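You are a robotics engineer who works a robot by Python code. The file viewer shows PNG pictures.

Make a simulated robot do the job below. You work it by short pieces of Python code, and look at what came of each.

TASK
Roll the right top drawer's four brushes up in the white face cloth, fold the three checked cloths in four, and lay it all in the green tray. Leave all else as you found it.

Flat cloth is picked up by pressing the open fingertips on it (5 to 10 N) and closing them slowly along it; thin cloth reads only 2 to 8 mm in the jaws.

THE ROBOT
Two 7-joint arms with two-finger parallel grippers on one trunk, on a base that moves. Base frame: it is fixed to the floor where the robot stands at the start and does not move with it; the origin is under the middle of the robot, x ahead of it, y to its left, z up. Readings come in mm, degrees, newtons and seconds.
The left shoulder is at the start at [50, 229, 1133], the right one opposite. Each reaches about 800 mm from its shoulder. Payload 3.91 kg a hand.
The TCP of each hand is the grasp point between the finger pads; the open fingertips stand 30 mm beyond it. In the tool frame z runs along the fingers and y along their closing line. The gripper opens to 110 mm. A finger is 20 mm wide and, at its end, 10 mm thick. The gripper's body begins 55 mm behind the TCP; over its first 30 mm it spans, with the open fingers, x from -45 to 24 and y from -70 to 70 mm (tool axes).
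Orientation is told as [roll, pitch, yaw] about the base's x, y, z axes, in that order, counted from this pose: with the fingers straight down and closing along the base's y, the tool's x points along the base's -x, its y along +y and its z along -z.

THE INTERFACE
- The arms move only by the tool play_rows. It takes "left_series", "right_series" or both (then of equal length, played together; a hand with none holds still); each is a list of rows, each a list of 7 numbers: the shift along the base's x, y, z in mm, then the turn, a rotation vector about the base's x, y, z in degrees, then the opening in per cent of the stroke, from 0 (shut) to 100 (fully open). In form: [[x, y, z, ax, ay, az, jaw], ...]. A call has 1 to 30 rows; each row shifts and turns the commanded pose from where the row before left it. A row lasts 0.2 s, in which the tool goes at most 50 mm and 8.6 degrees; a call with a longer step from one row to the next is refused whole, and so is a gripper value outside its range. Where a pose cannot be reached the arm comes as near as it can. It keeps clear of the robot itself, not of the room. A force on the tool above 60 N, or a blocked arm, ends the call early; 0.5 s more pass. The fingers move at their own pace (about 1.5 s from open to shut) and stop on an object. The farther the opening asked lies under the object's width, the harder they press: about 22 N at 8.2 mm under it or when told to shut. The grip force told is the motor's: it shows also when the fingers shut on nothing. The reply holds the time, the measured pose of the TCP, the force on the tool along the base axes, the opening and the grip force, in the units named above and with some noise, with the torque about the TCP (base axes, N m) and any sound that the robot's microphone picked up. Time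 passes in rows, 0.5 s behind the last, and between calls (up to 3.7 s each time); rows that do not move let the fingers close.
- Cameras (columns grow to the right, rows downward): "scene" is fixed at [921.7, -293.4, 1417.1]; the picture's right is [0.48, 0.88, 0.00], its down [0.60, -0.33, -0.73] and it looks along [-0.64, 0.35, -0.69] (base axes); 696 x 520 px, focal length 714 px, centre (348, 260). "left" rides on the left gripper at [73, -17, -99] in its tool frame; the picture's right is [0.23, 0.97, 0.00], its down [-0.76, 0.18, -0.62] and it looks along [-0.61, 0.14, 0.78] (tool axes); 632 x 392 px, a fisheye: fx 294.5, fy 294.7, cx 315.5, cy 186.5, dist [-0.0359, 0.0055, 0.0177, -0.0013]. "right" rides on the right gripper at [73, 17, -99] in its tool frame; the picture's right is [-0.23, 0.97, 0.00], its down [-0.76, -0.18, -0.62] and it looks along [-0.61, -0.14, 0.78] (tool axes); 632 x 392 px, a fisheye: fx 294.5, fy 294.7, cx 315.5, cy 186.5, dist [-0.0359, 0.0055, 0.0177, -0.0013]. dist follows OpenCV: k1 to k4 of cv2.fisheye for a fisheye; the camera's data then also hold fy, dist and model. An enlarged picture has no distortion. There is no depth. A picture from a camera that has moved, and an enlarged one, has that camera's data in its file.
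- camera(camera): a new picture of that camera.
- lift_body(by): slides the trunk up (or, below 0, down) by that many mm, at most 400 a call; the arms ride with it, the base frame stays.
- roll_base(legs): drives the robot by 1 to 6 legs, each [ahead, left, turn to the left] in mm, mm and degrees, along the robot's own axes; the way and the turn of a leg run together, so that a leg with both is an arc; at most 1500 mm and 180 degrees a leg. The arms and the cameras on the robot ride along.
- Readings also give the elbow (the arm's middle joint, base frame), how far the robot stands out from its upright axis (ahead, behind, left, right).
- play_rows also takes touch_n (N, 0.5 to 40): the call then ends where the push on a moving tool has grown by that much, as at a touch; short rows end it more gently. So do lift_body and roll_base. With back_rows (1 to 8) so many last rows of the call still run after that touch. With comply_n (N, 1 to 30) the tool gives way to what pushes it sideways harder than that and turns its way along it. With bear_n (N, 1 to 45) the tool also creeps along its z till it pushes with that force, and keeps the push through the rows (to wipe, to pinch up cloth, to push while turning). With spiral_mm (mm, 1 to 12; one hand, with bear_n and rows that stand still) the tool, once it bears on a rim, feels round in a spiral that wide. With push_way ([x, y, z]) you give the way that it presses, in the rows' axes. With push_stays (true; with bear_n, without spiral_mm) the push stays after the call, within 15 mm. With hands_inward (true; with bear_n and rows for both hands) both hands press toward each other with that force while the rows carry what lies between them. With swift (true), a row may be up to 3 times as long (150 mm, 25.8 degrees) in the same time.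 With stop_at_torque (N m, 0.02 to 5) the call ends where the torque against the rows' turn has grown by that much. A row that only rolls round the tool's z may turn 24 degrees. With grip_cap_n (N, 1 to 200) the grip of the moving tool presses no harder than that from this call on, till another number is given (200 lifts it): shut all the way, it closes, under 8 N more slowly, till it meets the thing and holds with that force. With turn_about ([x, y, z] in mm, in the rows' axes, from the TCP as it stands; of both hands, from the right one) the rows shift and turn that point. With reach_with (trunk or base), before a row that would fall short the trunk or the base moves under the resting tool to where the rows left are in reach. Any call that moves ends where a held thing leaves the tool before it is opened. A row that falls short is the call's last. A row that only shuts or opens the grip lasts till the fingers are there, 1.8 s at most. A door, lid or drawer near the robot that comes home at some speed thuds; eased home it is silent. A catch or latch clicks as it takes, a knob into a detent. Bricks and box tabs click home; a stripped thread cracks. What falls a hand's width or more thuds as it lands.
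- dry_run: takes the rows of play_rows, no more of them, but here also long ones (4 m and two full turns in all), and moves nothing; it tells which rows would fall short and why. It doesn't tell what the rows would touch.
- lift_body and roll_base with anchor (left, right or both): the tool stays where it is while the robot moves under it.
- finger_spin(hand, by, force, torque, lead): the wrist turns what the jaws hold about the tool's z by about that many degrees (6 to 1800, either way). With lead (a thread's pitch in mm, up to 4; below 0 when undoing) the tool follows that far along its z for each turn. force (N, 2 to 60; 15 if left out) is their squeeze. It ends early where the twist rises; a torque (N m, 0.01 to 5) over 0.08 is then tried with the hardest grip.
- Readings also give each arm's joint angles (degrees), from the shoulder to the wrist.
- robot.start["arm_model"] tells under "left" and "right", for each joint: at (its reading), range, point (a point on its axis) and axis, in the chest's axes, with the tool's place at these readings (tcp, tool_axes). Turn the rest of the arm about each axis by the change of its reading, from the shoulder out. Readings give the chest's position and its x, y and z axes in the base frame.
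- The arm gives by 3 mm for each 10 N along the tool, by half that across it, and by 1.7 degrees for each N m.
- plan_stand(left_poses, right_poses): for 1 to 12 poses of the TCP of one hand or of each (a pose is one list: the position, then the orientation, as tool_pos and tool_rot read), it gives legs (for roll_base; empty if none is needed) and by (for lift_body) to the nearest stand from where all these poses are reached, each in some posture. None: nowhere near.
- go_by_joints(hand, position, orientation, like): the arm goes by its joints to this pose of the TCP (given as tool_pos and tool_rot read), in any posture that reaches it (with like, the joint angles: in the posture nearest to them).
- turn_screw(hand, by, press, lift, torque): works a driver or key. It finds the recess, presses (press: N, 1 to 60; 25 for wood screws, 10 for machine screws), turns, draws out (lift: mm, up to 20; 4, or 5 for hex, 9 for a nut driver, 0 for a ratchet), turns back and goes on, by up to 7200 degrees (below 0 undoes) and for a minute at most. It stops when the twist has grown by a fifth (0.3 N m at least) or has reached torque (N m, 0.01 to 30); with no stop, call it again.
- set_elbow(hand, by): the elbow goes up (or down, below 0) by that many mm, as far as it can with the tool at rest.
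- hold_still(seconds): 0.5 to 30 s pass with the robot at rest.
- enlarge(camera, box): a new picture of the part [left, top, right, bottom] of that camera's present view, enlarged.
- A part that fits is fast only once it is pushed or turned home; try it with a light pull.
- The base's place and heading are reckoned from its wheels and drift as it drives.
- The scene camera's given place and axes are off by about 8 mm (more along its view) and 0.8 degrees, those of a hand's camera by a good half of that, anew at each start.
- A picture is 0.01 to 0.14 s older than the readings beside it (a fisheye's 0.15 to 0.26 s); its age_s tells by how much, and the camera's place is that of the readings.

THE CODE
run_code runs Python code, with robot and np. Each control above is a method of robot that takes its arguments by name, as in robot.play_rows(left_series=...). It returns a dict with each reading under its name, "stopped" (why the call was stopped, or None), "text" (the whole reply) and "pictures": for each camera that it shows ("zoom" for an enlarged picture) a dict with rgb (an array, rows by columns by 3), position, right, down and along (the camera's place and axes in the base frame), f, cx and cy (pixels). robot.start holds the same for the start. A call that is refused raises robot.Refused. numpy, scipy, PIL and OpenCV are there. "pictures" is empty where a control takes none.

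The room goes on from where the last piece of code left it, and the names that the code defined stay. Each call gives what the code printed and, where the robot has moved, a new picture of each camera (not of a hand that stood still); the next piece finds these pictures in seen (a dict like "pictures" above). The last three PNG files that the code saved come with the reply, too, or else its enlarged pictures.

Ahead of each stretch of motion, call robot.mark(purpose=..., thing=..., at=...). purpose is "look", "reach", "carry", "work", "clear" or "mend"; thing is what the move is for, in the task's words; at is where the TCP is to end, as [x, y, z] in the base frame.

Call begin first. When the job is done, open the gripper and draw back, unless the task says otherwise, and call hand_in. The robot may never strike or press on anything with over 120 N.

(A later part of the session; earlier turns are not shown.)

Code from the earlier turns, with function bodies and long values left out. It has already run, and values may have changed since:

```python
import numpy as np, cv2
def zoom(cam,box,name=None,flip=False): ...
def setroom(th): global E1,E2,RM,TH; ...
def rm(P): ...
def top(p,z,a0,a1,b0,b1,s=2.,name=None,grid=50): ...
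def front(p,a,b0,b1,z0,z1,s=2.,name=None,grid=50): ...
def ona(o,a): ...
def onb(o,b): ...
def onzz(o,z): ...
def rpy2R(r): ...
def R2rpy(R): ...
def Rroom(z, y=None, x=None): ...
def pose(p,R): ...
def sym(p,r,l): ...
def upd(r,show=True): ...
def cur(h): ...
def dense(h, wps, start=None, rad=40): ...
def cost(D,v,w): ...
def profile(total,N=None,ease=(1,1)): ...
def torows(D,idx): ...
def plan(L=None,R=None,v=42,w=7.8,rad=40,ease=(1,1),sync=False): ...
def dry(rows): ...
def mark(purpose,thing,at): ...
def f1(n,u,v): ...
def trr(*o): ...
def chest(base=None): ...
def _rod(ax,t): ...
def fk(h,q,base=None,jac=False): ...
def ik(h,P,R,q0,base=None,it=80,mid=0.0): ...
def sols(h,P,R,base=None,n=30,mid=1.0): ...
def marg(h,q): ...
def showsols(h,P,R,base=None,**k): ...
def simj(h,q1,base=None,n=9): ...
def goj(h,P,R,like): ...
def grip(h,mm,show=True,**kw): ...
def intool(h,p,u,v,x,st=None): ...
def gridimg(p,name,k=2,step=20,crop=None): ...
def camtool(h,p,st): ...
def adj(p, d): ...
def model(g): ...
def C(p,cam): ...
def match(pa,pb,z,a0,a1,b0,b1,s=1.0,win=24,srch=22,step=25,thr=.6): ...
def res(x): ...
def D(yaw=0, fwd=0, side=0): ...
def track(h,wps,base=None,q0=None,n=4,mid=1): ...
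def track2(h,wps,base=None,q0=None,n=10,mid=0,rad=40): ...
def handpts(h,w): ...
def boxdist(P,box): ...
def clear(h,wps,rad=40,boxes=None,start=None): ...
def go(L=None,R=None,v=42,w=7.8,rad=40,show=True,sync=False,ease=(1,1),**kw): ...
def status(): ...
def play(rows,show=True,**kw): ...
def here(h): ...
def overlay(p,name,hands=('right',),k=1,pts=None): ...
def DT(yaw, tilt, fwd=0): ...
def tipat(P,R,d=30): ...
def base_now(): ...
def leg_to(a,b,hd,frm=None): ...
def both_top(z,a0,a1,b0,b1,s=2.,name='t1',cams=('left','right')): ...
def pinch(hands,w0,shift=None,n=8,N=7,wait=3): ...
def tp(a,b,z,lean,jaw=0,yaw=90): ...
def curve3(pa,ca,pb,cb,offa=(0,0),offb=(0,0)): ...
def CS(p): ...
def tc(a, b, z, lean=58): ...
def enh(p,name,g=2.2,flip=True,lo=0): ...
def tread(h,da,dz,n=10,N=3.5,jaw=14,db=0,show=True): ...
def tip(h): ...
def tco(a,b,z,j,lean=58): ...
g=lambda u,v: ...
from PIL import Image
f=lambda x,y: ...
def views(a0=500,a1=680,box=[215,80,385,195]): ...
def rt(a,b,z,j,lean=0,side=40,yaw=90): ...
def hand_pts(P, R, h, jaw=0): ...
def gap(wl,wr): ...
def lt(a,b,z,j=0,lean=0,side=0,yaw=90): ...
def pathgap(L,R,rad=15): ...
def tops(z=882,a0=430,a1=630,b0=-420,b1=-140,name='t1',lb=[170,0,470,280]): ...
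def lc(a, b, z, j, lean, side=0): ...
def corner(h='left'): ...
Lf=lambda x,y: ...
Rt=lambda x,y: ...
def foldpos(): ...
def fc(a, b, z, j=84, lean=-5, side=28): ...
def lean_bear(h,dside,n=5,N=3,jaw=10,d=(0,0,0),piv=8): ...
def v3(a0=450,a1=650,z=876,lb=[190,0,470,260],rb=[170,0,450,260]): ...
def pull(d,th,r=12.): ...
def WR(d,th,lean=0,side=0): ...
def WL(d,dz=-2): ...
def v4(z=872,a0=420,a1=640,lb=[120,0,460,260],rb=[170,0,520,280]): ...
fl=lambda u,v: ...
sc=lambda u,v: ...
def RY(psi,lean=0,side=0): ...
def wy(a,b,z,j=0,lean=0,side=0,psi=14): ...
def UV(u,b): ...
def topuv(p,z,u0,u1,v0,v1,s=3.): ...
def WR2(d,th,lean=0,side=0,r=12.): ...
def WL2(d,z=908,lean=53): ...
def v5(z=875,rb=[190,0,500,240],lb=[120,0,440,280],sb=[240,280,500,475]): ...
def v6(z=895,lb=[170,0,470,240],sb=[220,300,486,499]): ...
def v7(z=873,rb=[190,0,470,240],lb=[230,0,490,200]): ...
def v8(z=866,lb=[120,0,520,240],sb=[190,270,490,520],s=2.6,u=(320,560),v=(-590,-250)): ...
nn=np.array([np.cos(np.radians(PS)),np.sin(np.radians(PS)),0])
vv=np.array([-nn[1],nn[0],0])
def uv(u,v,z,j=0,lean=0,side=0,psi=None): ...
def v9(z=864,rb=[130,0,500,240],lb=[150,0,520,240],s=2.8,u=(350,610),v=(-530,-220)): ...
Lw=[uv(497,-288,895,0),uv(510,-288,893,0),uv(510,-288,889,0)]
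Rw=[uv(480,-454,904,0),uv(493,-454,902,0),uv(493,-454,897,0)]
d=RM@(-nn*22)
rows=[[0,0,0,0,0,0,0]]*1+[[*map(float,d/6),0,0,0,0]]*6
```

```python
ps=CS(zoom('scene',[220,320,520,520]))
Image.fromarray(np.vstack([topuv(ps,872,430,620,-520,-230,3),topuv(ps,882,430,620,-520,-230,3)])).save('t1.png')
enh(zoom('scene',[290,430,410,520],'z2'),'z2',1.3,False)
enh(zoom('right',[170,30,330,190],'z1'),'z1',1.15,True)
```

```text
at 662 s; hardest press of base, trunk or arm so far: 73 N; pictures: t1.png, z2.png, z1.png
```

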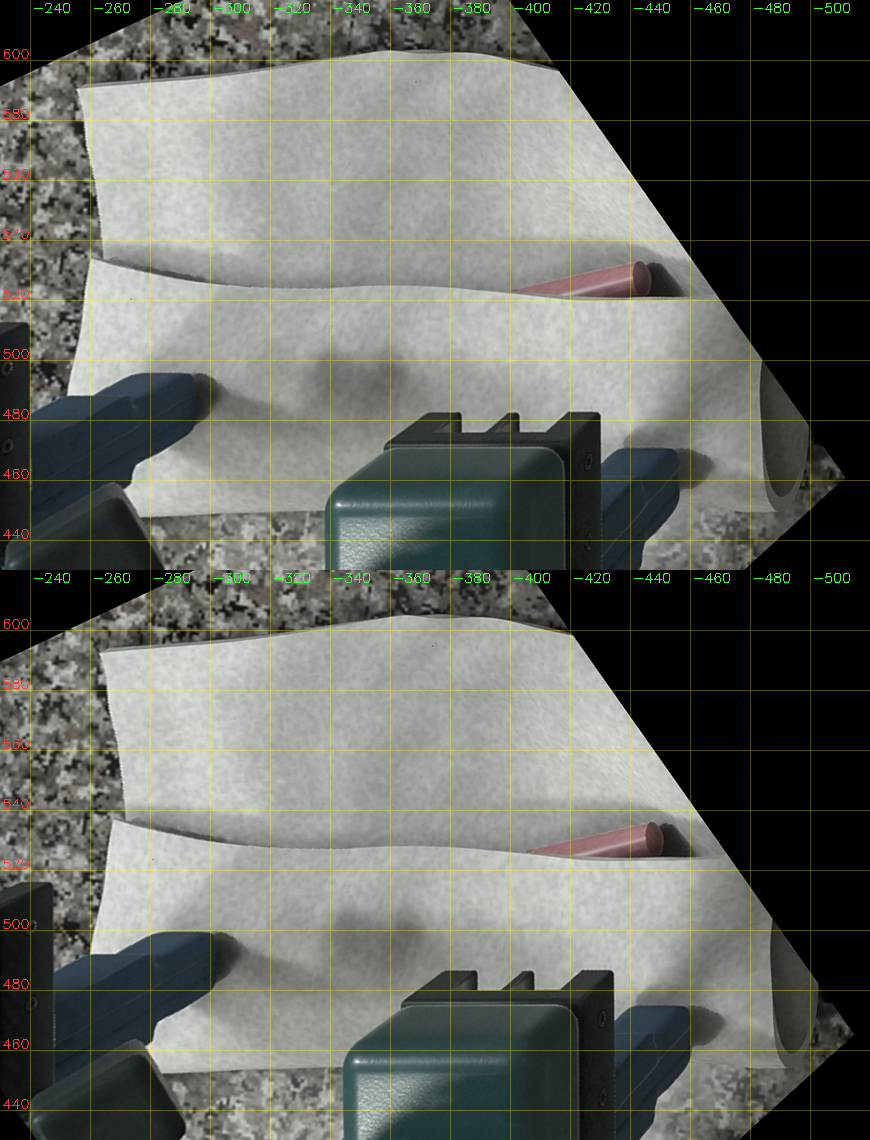

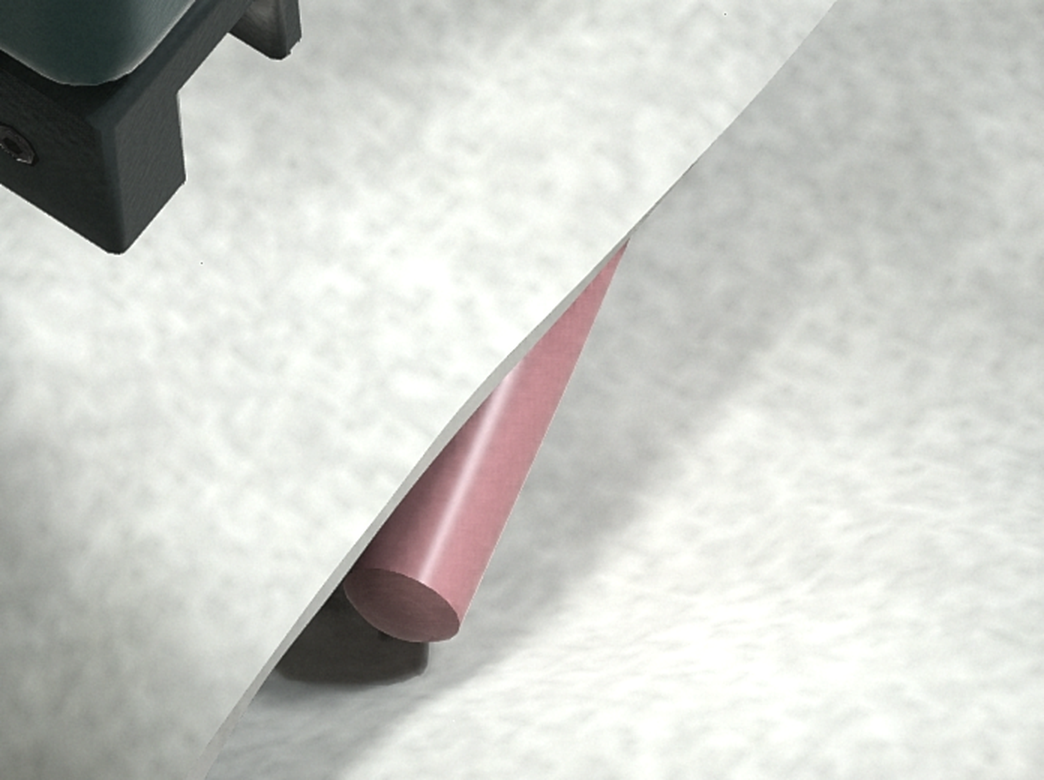

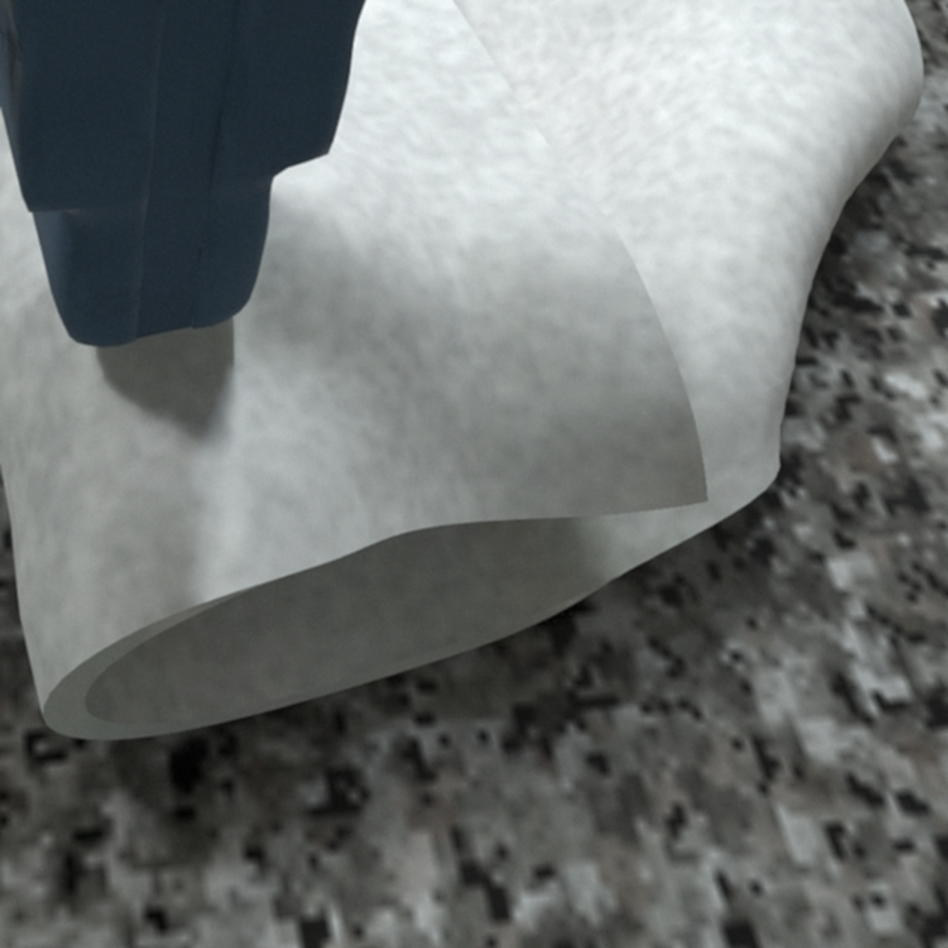

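```python
mark('reach','white face cloth',uv(561,-264,864.8,19)[0])
Lw=[uv(492,-287,900,4),uv(535,-272,903,19),uv(561,-264,885,19),uv(561,-264,864.8,19)]
Rw=[uv(476,-454,912,4),uv(535,-440,912,19),uv(573,-427,892,19),uv(573,-427,866.5,19)]
print(min(pathgap(Lw,Rw,12)))
FL=[uv(550,-264,886,0,2),uv(538,-264,908,0,6),uv(500,-264,928,0,14),uv(459,-264,916,0,26),uv(432,-264,900,0,33),uv(424,-264,894,0,35)]
FR=[uv(562,-428,888,0,2),uv(549,-428,910,0,6),uv(508,-429,931,0,14),uv(463,-429,922,0,26),uv(432,-429,908,0,33),uv(422,-429,902,0,35)]
go(L=Lw,R=Rw,v=28,rad=12,sync=True,show=False)
r=pinch(['left','right'],19,shift=tuple(-6*nn),n=7,N=7,wait=2)
ok=r['left_grip_width']>2 and r['right_grip_width']>2 and r['left_grasp_force']>10 and r['right_grasp_force']>10
print('ok',ok)
if ok:
    print(min(pathgap(FL,FR,20)))
    mark('work','white face cloth',FL[-1][0])
    go(L=FL,R=FR,v=16,rad=20,sync=True)
v9(z=885,u=(390,620),s=2.8)
```

```text
20.0
t=671.7
 left: [ 585.6 -189.4  890.7] z[ 0.01  0.   -1.  ] y[-0.99 -0.13 -0.01] F[0.6 0.5 7. ] w=1.9 g=0.0 q=[95, 10, -123, 73, -75, 61, -25] elb=[ 422.   21. 1219.]
 right: [ 618.1 -348.4  894.3] z[ 0.01  0.   -1.  ] y[-0.99 -0.13 -0.01] F[1.8 0.4 7. ] w=3.2 g=18.7 q=[90, 16, -114, 66, 100, -68, -49] elb=[ 418. -545. 1194.]
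 chest [  64. -248. 1204.] hd 0.1
ok False
left u,v,z 556.2 -264.2 860.7
right u,v,z 567.5 -426.0 864.3
at 672 s; hardest press of base, trunk or arm so far: 73 N; pictures: scene, right, left, z1.png, z3.png, t1.png
```

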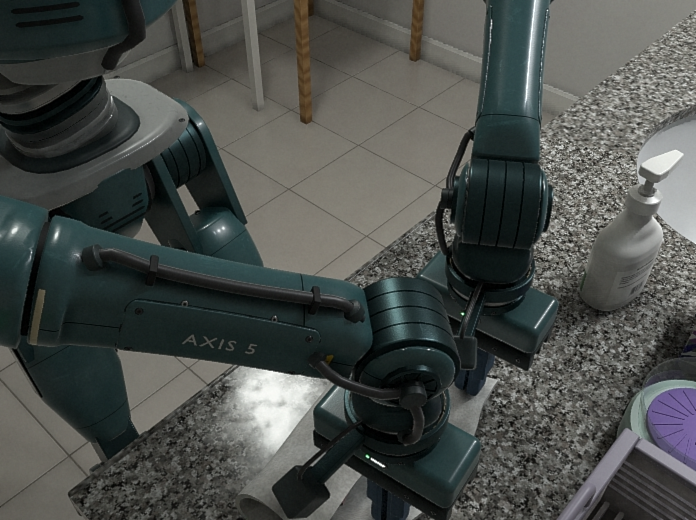

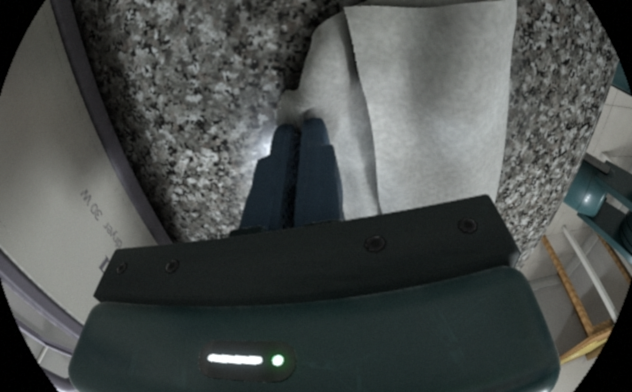

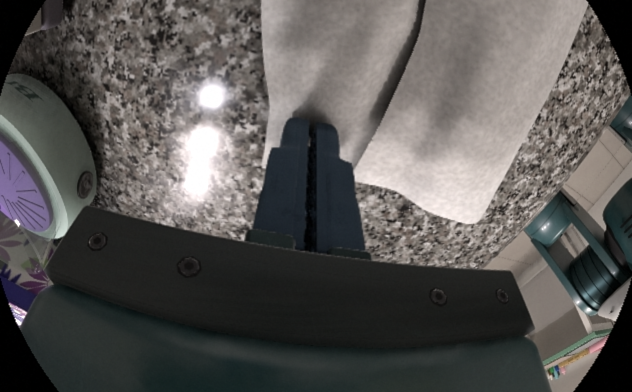

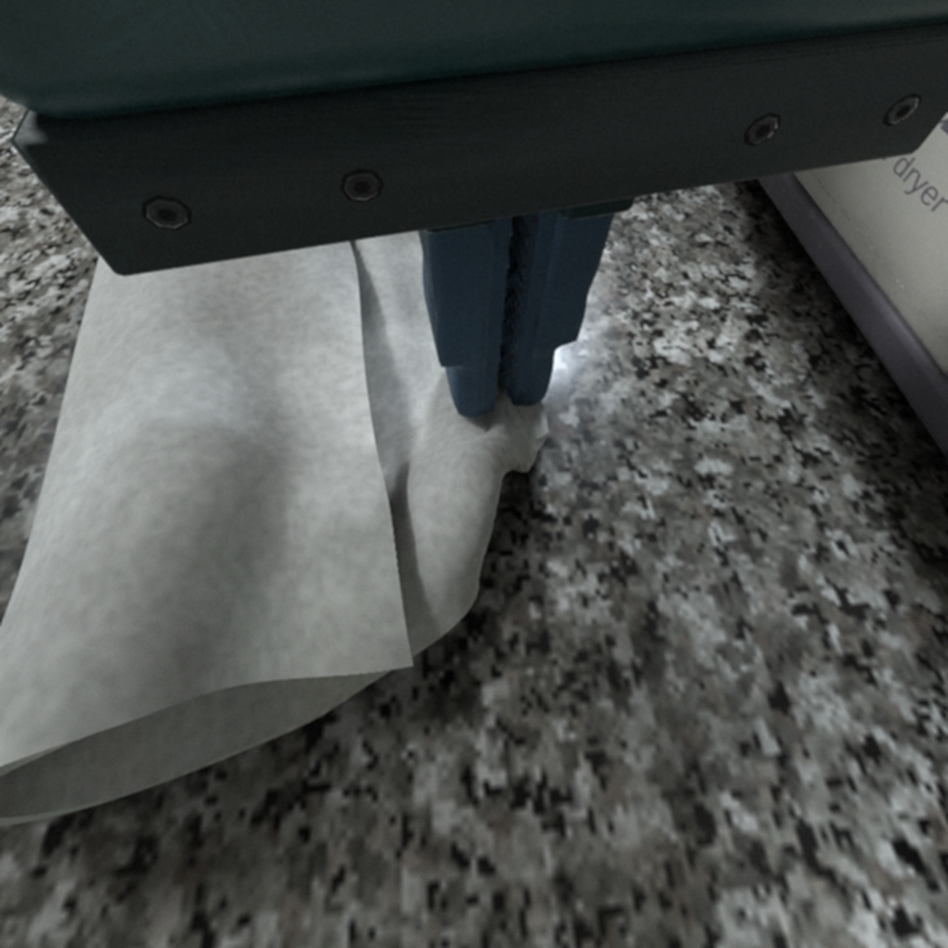

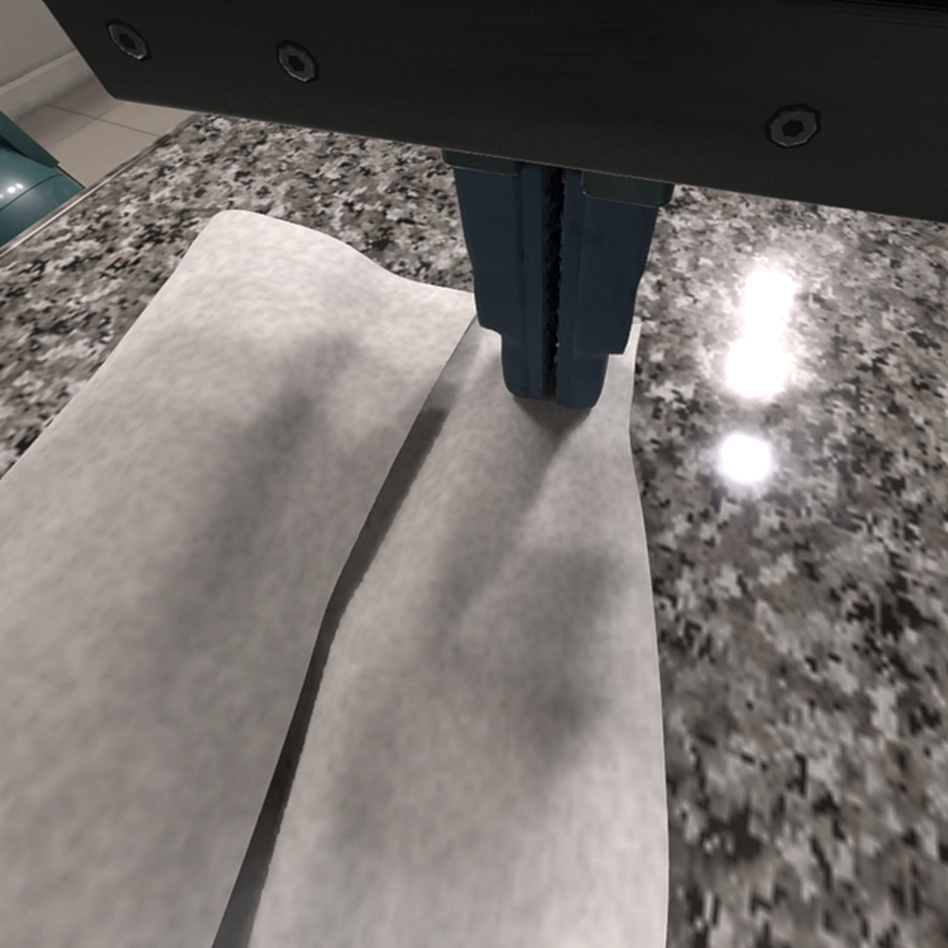

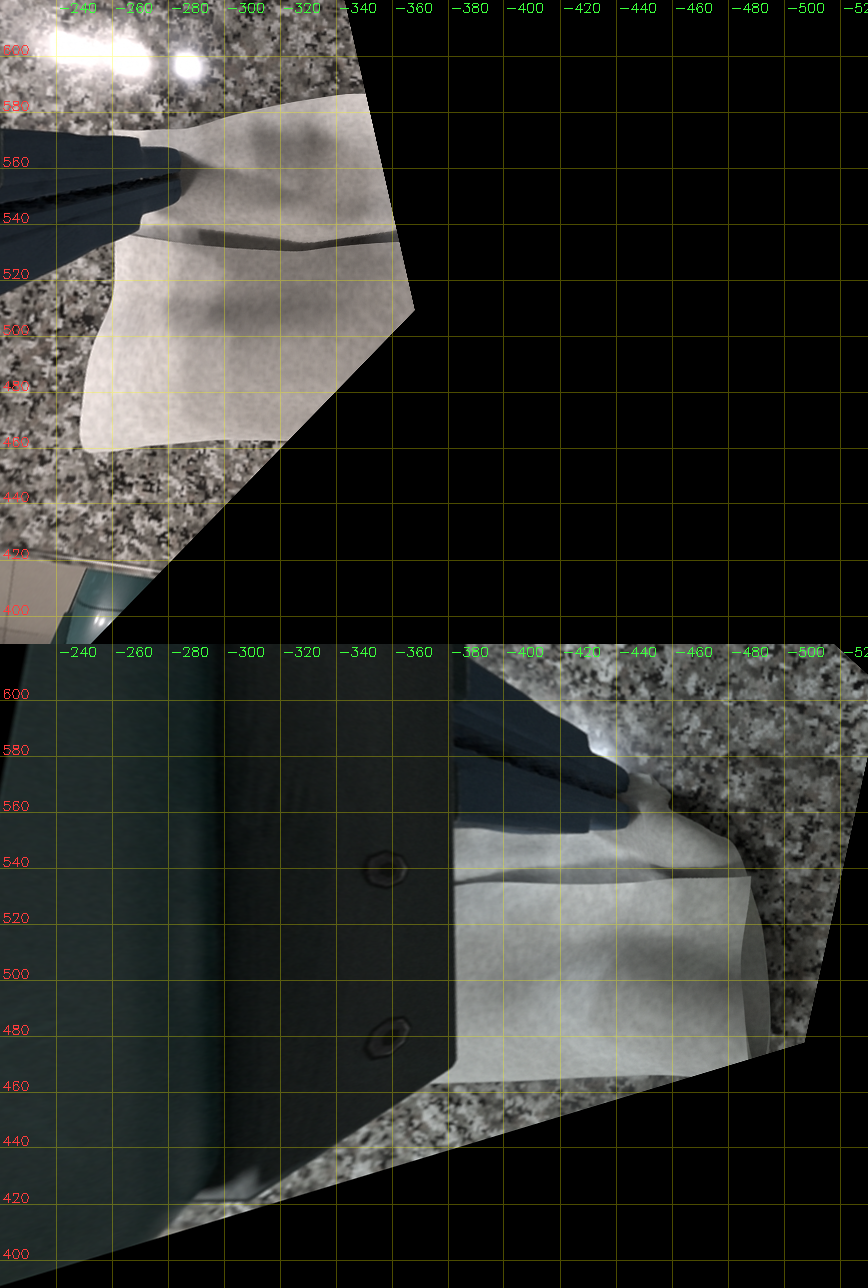

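```python
mark('mend','white face cloth',uv(561,-276,864.8,19)[0])
Lw=[uv(557,-265,870,12),uv(561,-276,874,19)]
Rw=[uv(567,-426,868,0,0,3),uv(566,-427,872,0,0,10)]
print(pathgap(Lw,Rw,5)[::4],gap(uv(561,-276,862,19),Rw[-1]))
go(L=Lw,R=Rw,v=10,w=4,rad=5,sync=True)
v9(z=864,u=(480,620),s=4,v=(-470,-230))
```

```text
[18.6, 21.2, 23.3, 25.1, 26.3, 27.5] 25.5
t=673.1
 left: [ 590.5 -200.5  900.4] z[-0. -0. -1.] y[-0.99 -0.13  0.01] F[-1.2  0.3  0.2] w=19.4 g=0.1 q=[95, 9, -121, 70, -73, 64, -27] elb=[ 422.   13. 1219.]
 right: [ 616.6 -356.   897.5] z[-0.02  0.17 -0.98] y[-0.99 -0.13  0.  ] F[0. 0. 1.] w=3.2 g=18.8 q=[87, 22, -109, 68, 104, -65, -55] elb=[ 409. -577. 1183.]
 chest [  65. -248. 1203.] hd 0.1
left u,v,z 559.2 -275.8 870.4
right u,v,z 564.8 -428.2 868.0
at 673 s; hardest press of base, trunk or arm so far: 73 N; pictures: scene, right, left, z1.png, z3.png, t1.png
```

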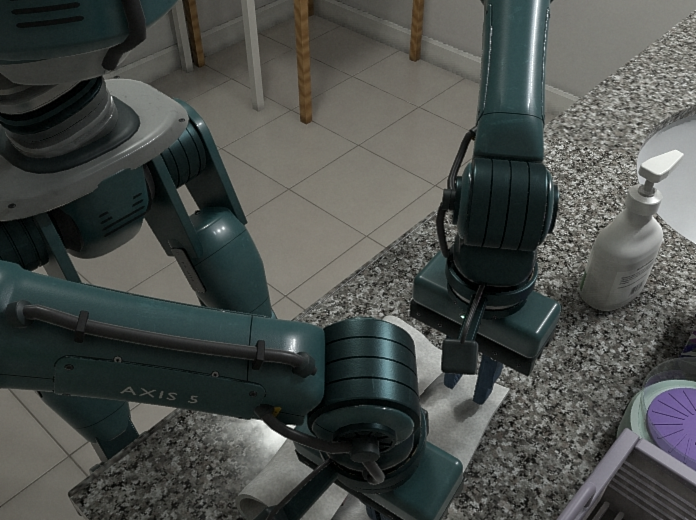

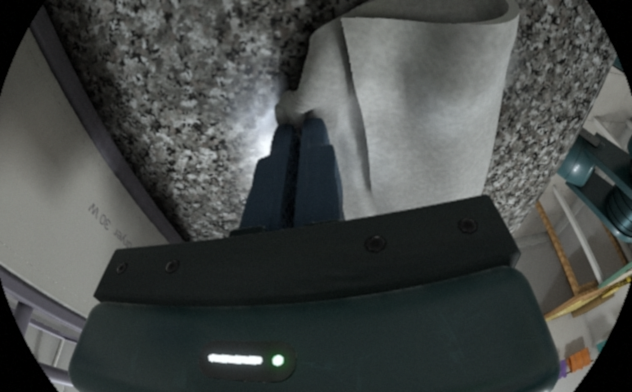

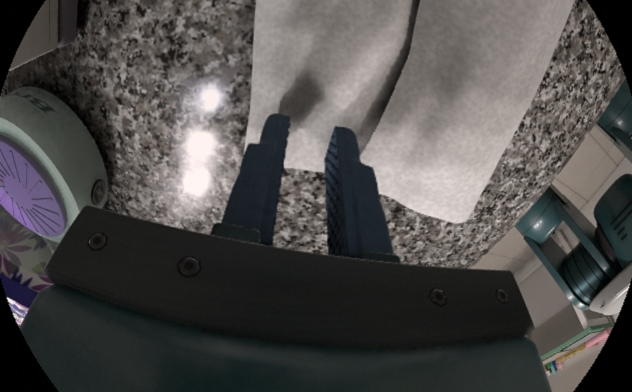

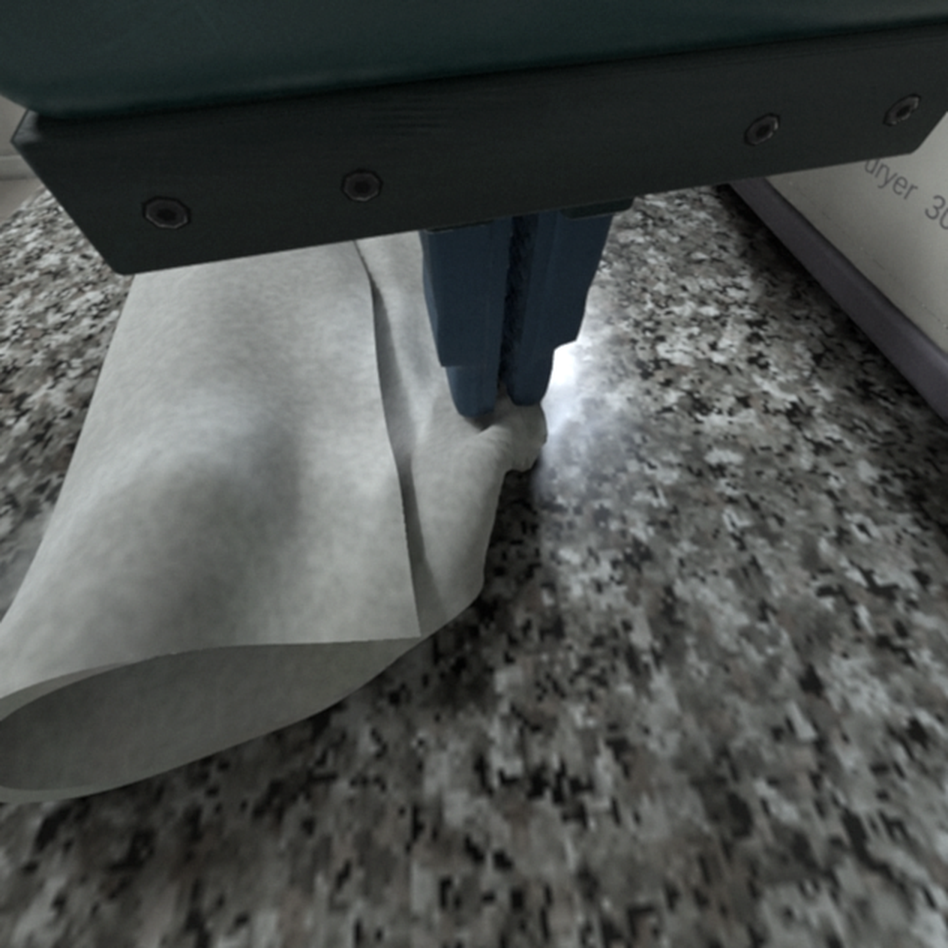

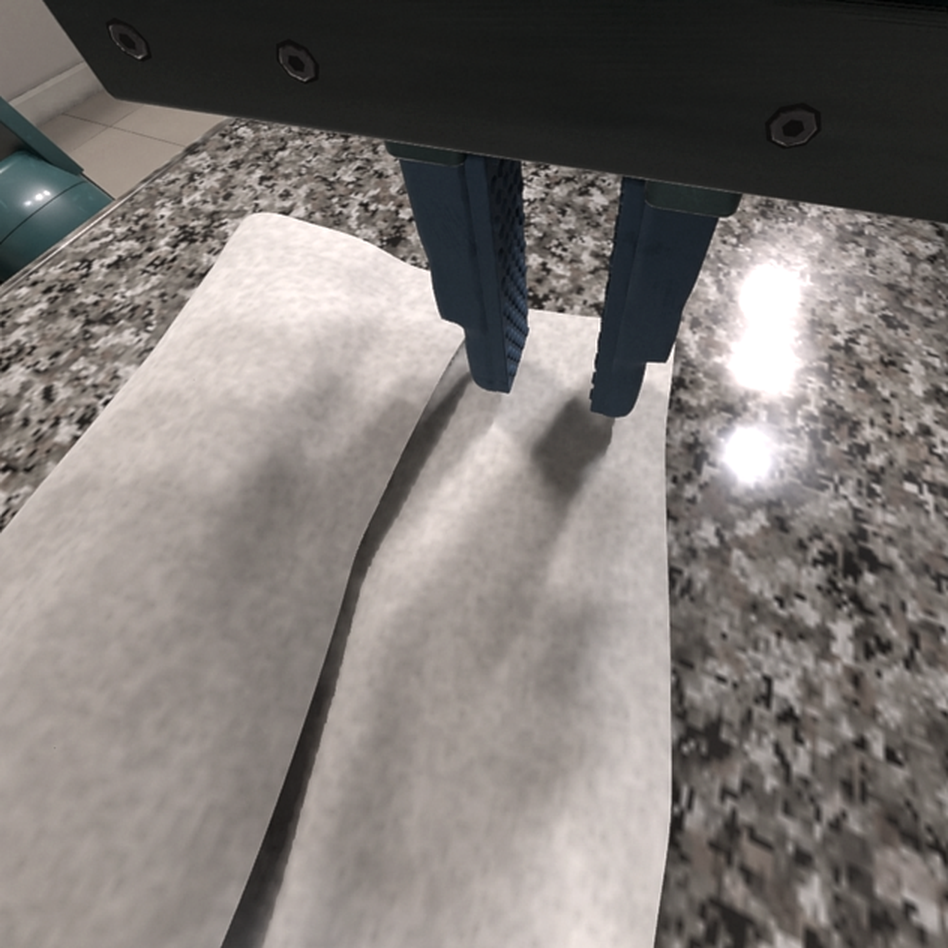

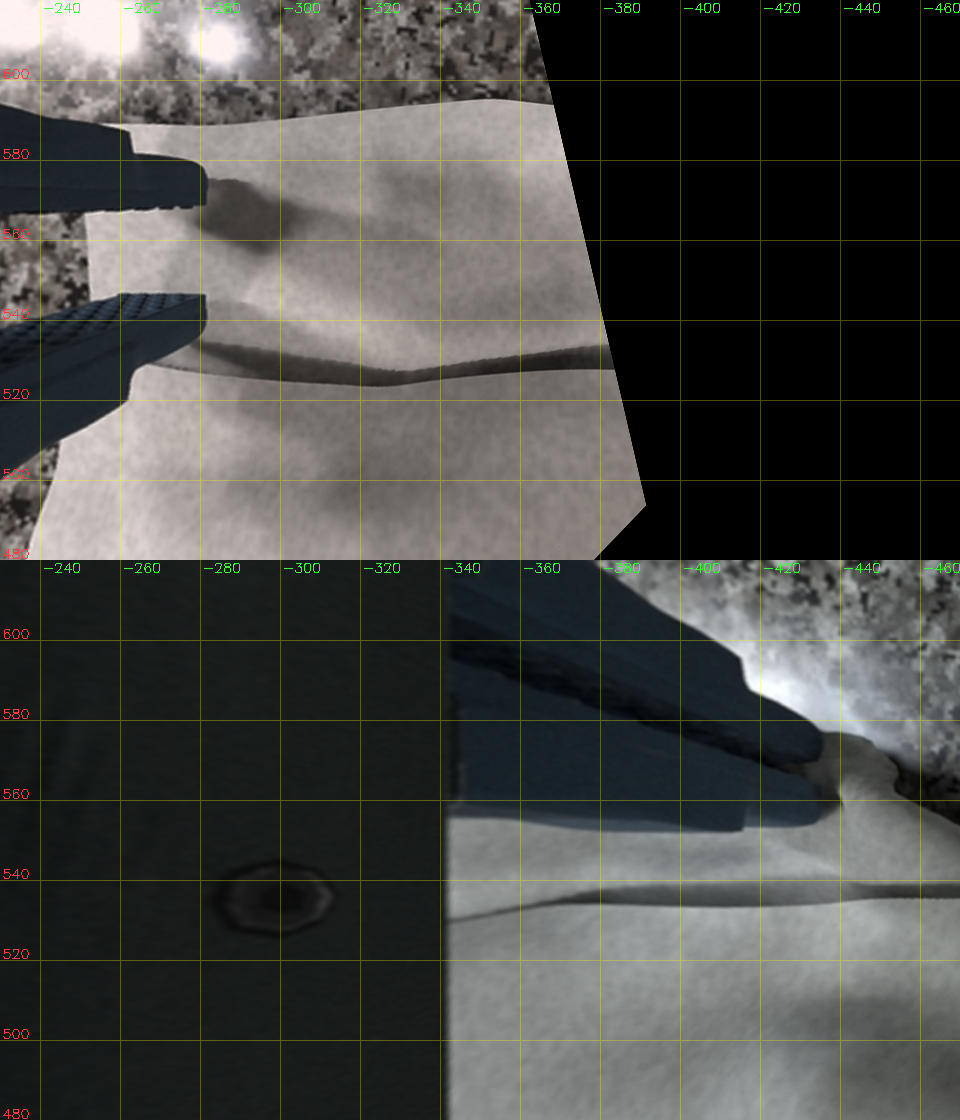

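```python
mark('mend','white face cloth',uv(566.5,-275,864,19)[0])
go(L=[uv(566.5,-275,868,19),uv(566.5,-275,863.8,19)],v=10,rad=3,show=False)
r=pinch(['left'],19,shift=tuple(-6*nn),n=7,N=7,wait=2)
ok=r['left_grip_width']>2 and r['right_grip_width']>2 and r['left_grasp_force']>10 and r['right_grasp_force']>10
print('ok',ok)
FL=[uv(556,-275,886,0,2,-3),uv(542,-274,910,0,6,-5),uv(502,-274,931,0,14,-5),uv(461,-274,918,0,26,-5),uv(432,-274,900,0,33,-5),uv(424,-274,893,0,35,-5)]
FR=[uv(560,-429,888,0,2,10),uv(548,-429,910,0,6,10),uv(508,-430,931,0,14,10),uv(464,-430,922,0,26,10),uv(434,-430,907,0,33,10),uv(425,-430,900,0,35,10)]
if ok:
    print(min(pathgap(FL,FR,20)))
    mark('work','white face cloth',FL[-1][0])
    go(L=FL,R=FR,v=16,rad=20,sync=True)
v9(z=885,u=(390,620),s=2.8)
```

```text
t=678.1
 left: [ 592.9 -199.7  890.4] z[ 0. -0. -1.] y[-0.99 -0.13 -0.  ] F[ 0.7 -0.1  7.2] w=0.0 g=17.8 q=[94, 9, -122, 69, -74, 63, -27] elb=[ 423.   11. 1212.]
 right: [ 616.3 -355.9  897.9] z[-0.02  0.17 -0.99] y[-0.99 -0.13  0.  ] F[0.2 0.2 0.7] w=3.2 g=19.1 q=[87, 22, -109, 68, 104, -65, -55] elb=[ 409. -577. 1183.]
 chest [  65. -248. 1203.] hd 0.1
ok False
left u,v,z 561.8 -275.5 860.4
right u,v,z 564.5 -428.2 868.3
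at 678 s; hardest press of base, trunk or arm so far: 73 N; pictures: scene, left, z1.png, z3.png, t1.png
```

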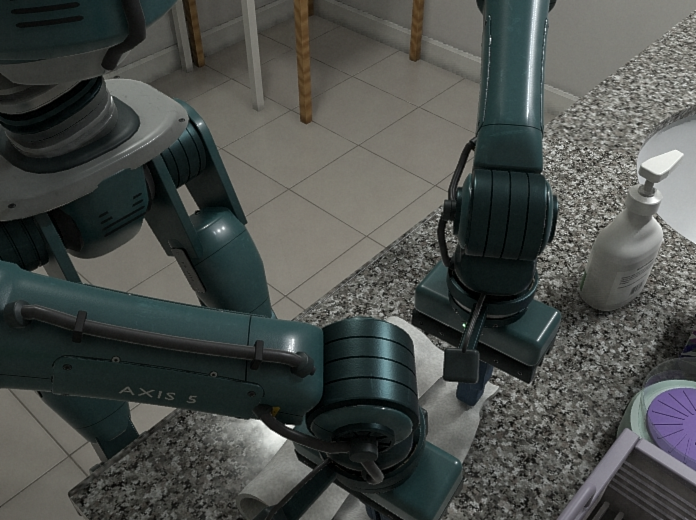

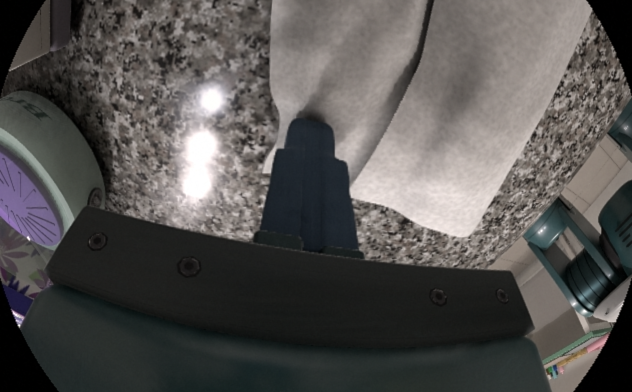

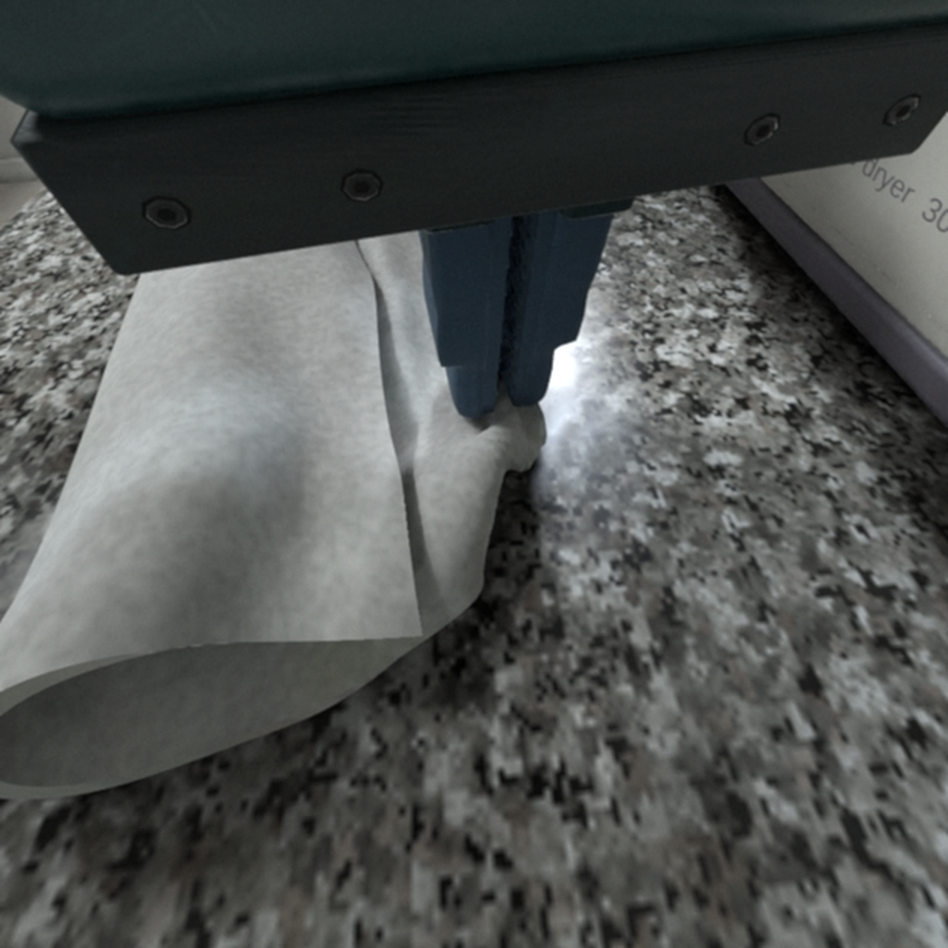

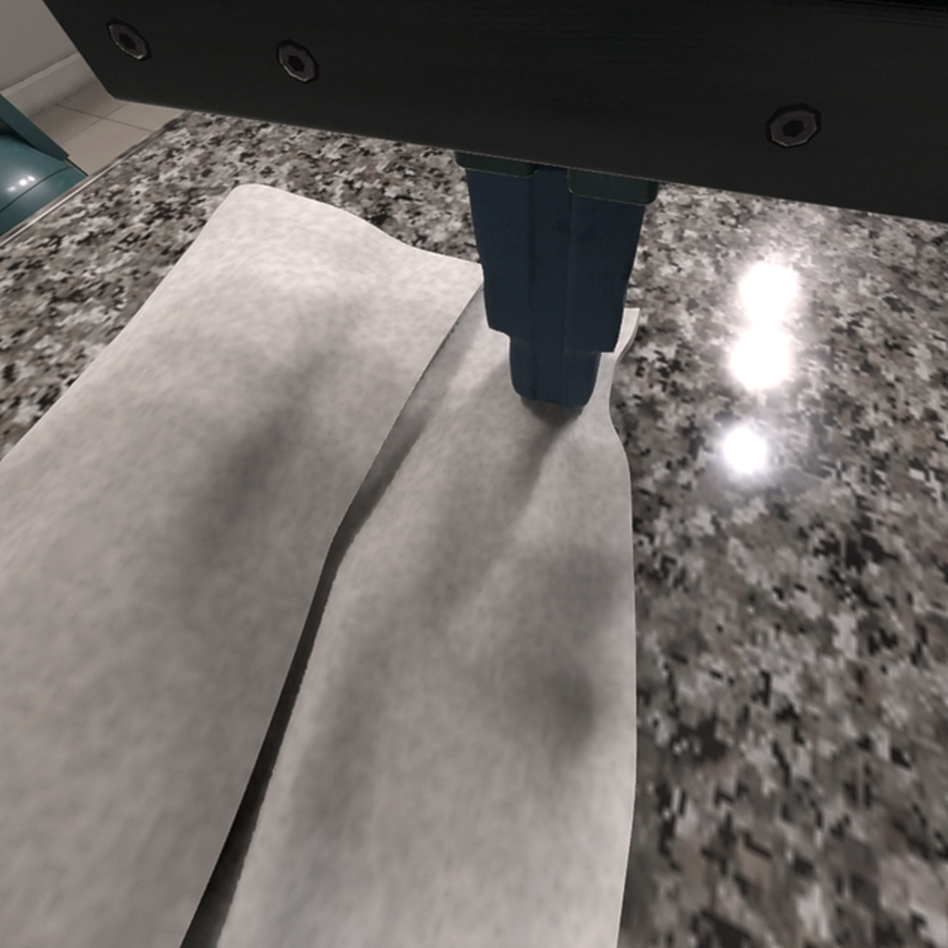

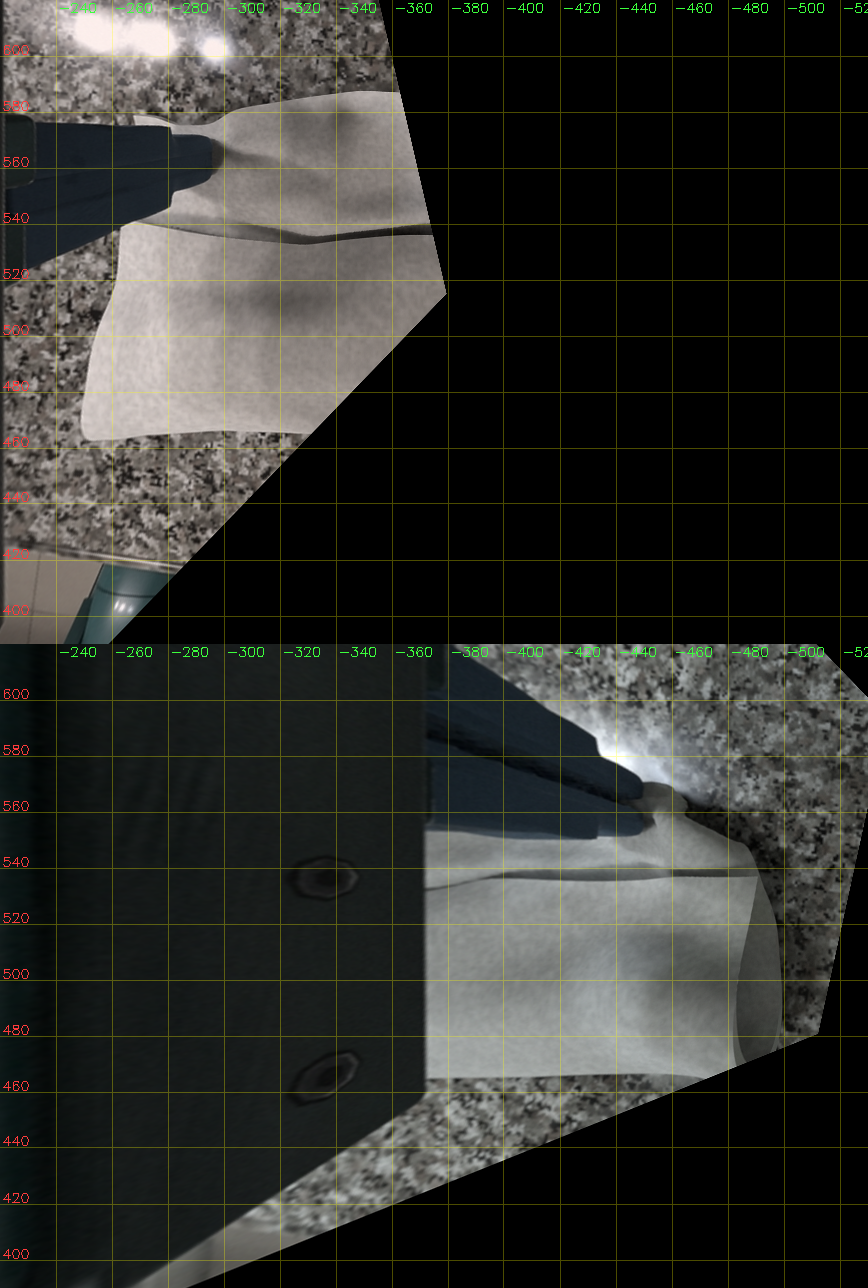

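```python
mark('mend','white face cloth',uv(560,-275,864,33)[0])
go(L=[uv(562,-275,871,8),uv(561,-275,874,26)],v=10,rad=3,show=False)
pl=C(zoom('left',[150,0,520,240]),'left'); Image.fromarray(topuv(pl,864,480,620,-380,-230,5)).save('t2.png')
for h in('left','right'): t=tip(h); print(h,'u,v,z',round(t@nn,1),round(t@vv,1),t[2].round(1))
```

```text
left u,v,z 559.8 -274.3 871.3
right u,v,z 564.7 -428.2 868.3
at 680 s; hardest press of base, trunk or arm so far: 73 N; pictures: scene, left, t2.png
```

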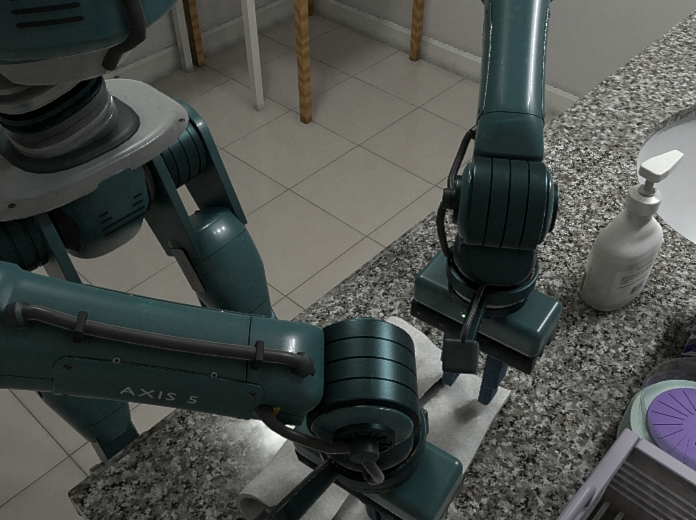

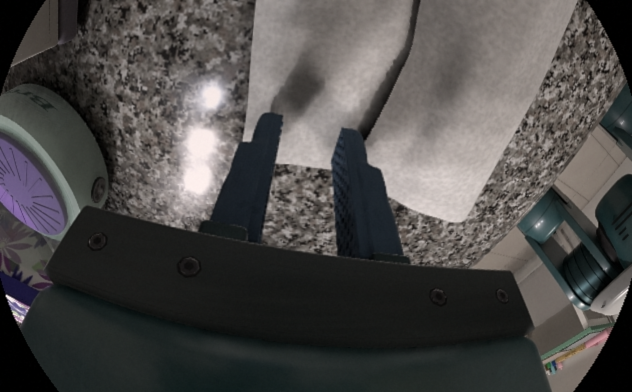

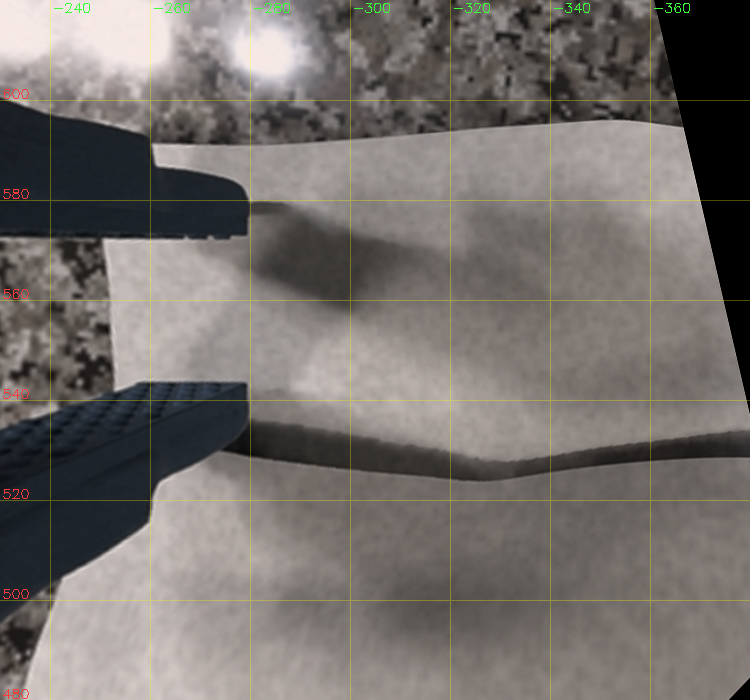

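```python
go(L=[uv(562.5,-275,871,34),uv(562.5,-275,863.5,34)],v=6,rad=2,show=False)
r=pinch(['left'],34,shift=tuple(-8*nn),n=10,N=6,wait=2)
ok=r['left_grip_width']>2 and r['right_grip_width']>2 and r['left_grasp_force']>10 and r['right_grasp_force']>10
print('ok',ok)
v9(z=864,u=(480,620),s=4,v=(-470,-230))
```

```text
t=689.6
 left: [ 587.1 -201.1  891. ] z[ 0.01 -0.   -1.  ] y[-0.99 -0.13 -0.01] F[0.5 0.2 6. ] w=4.4 g=17.2 q=[94, 9, -122, 71, -75, 62, -26] elb=[ 423.   14. 1215.]
 right: [ 616.4 -355.9  897.9] z[-0.02  0.17 -0.99] y[-0.99 -0.13  0.  ] F[0.2 0.2 0.7] w=3.2 g=19.0 q=[87, 22, -109, 68, 104, -65, -55] elb=[ 409. -577. 1183.]
 chest [  65. -248. 1203.] hd 0.1
ok True
left u,v,z 556.0 -276.1 861.0
right u,v,z 564.6 -428.2 868.3
at 690 s; hardest press of base, trunk or arm so far: 73 N; pictures: scene, left, z1.png, z3.png, t1.png
```

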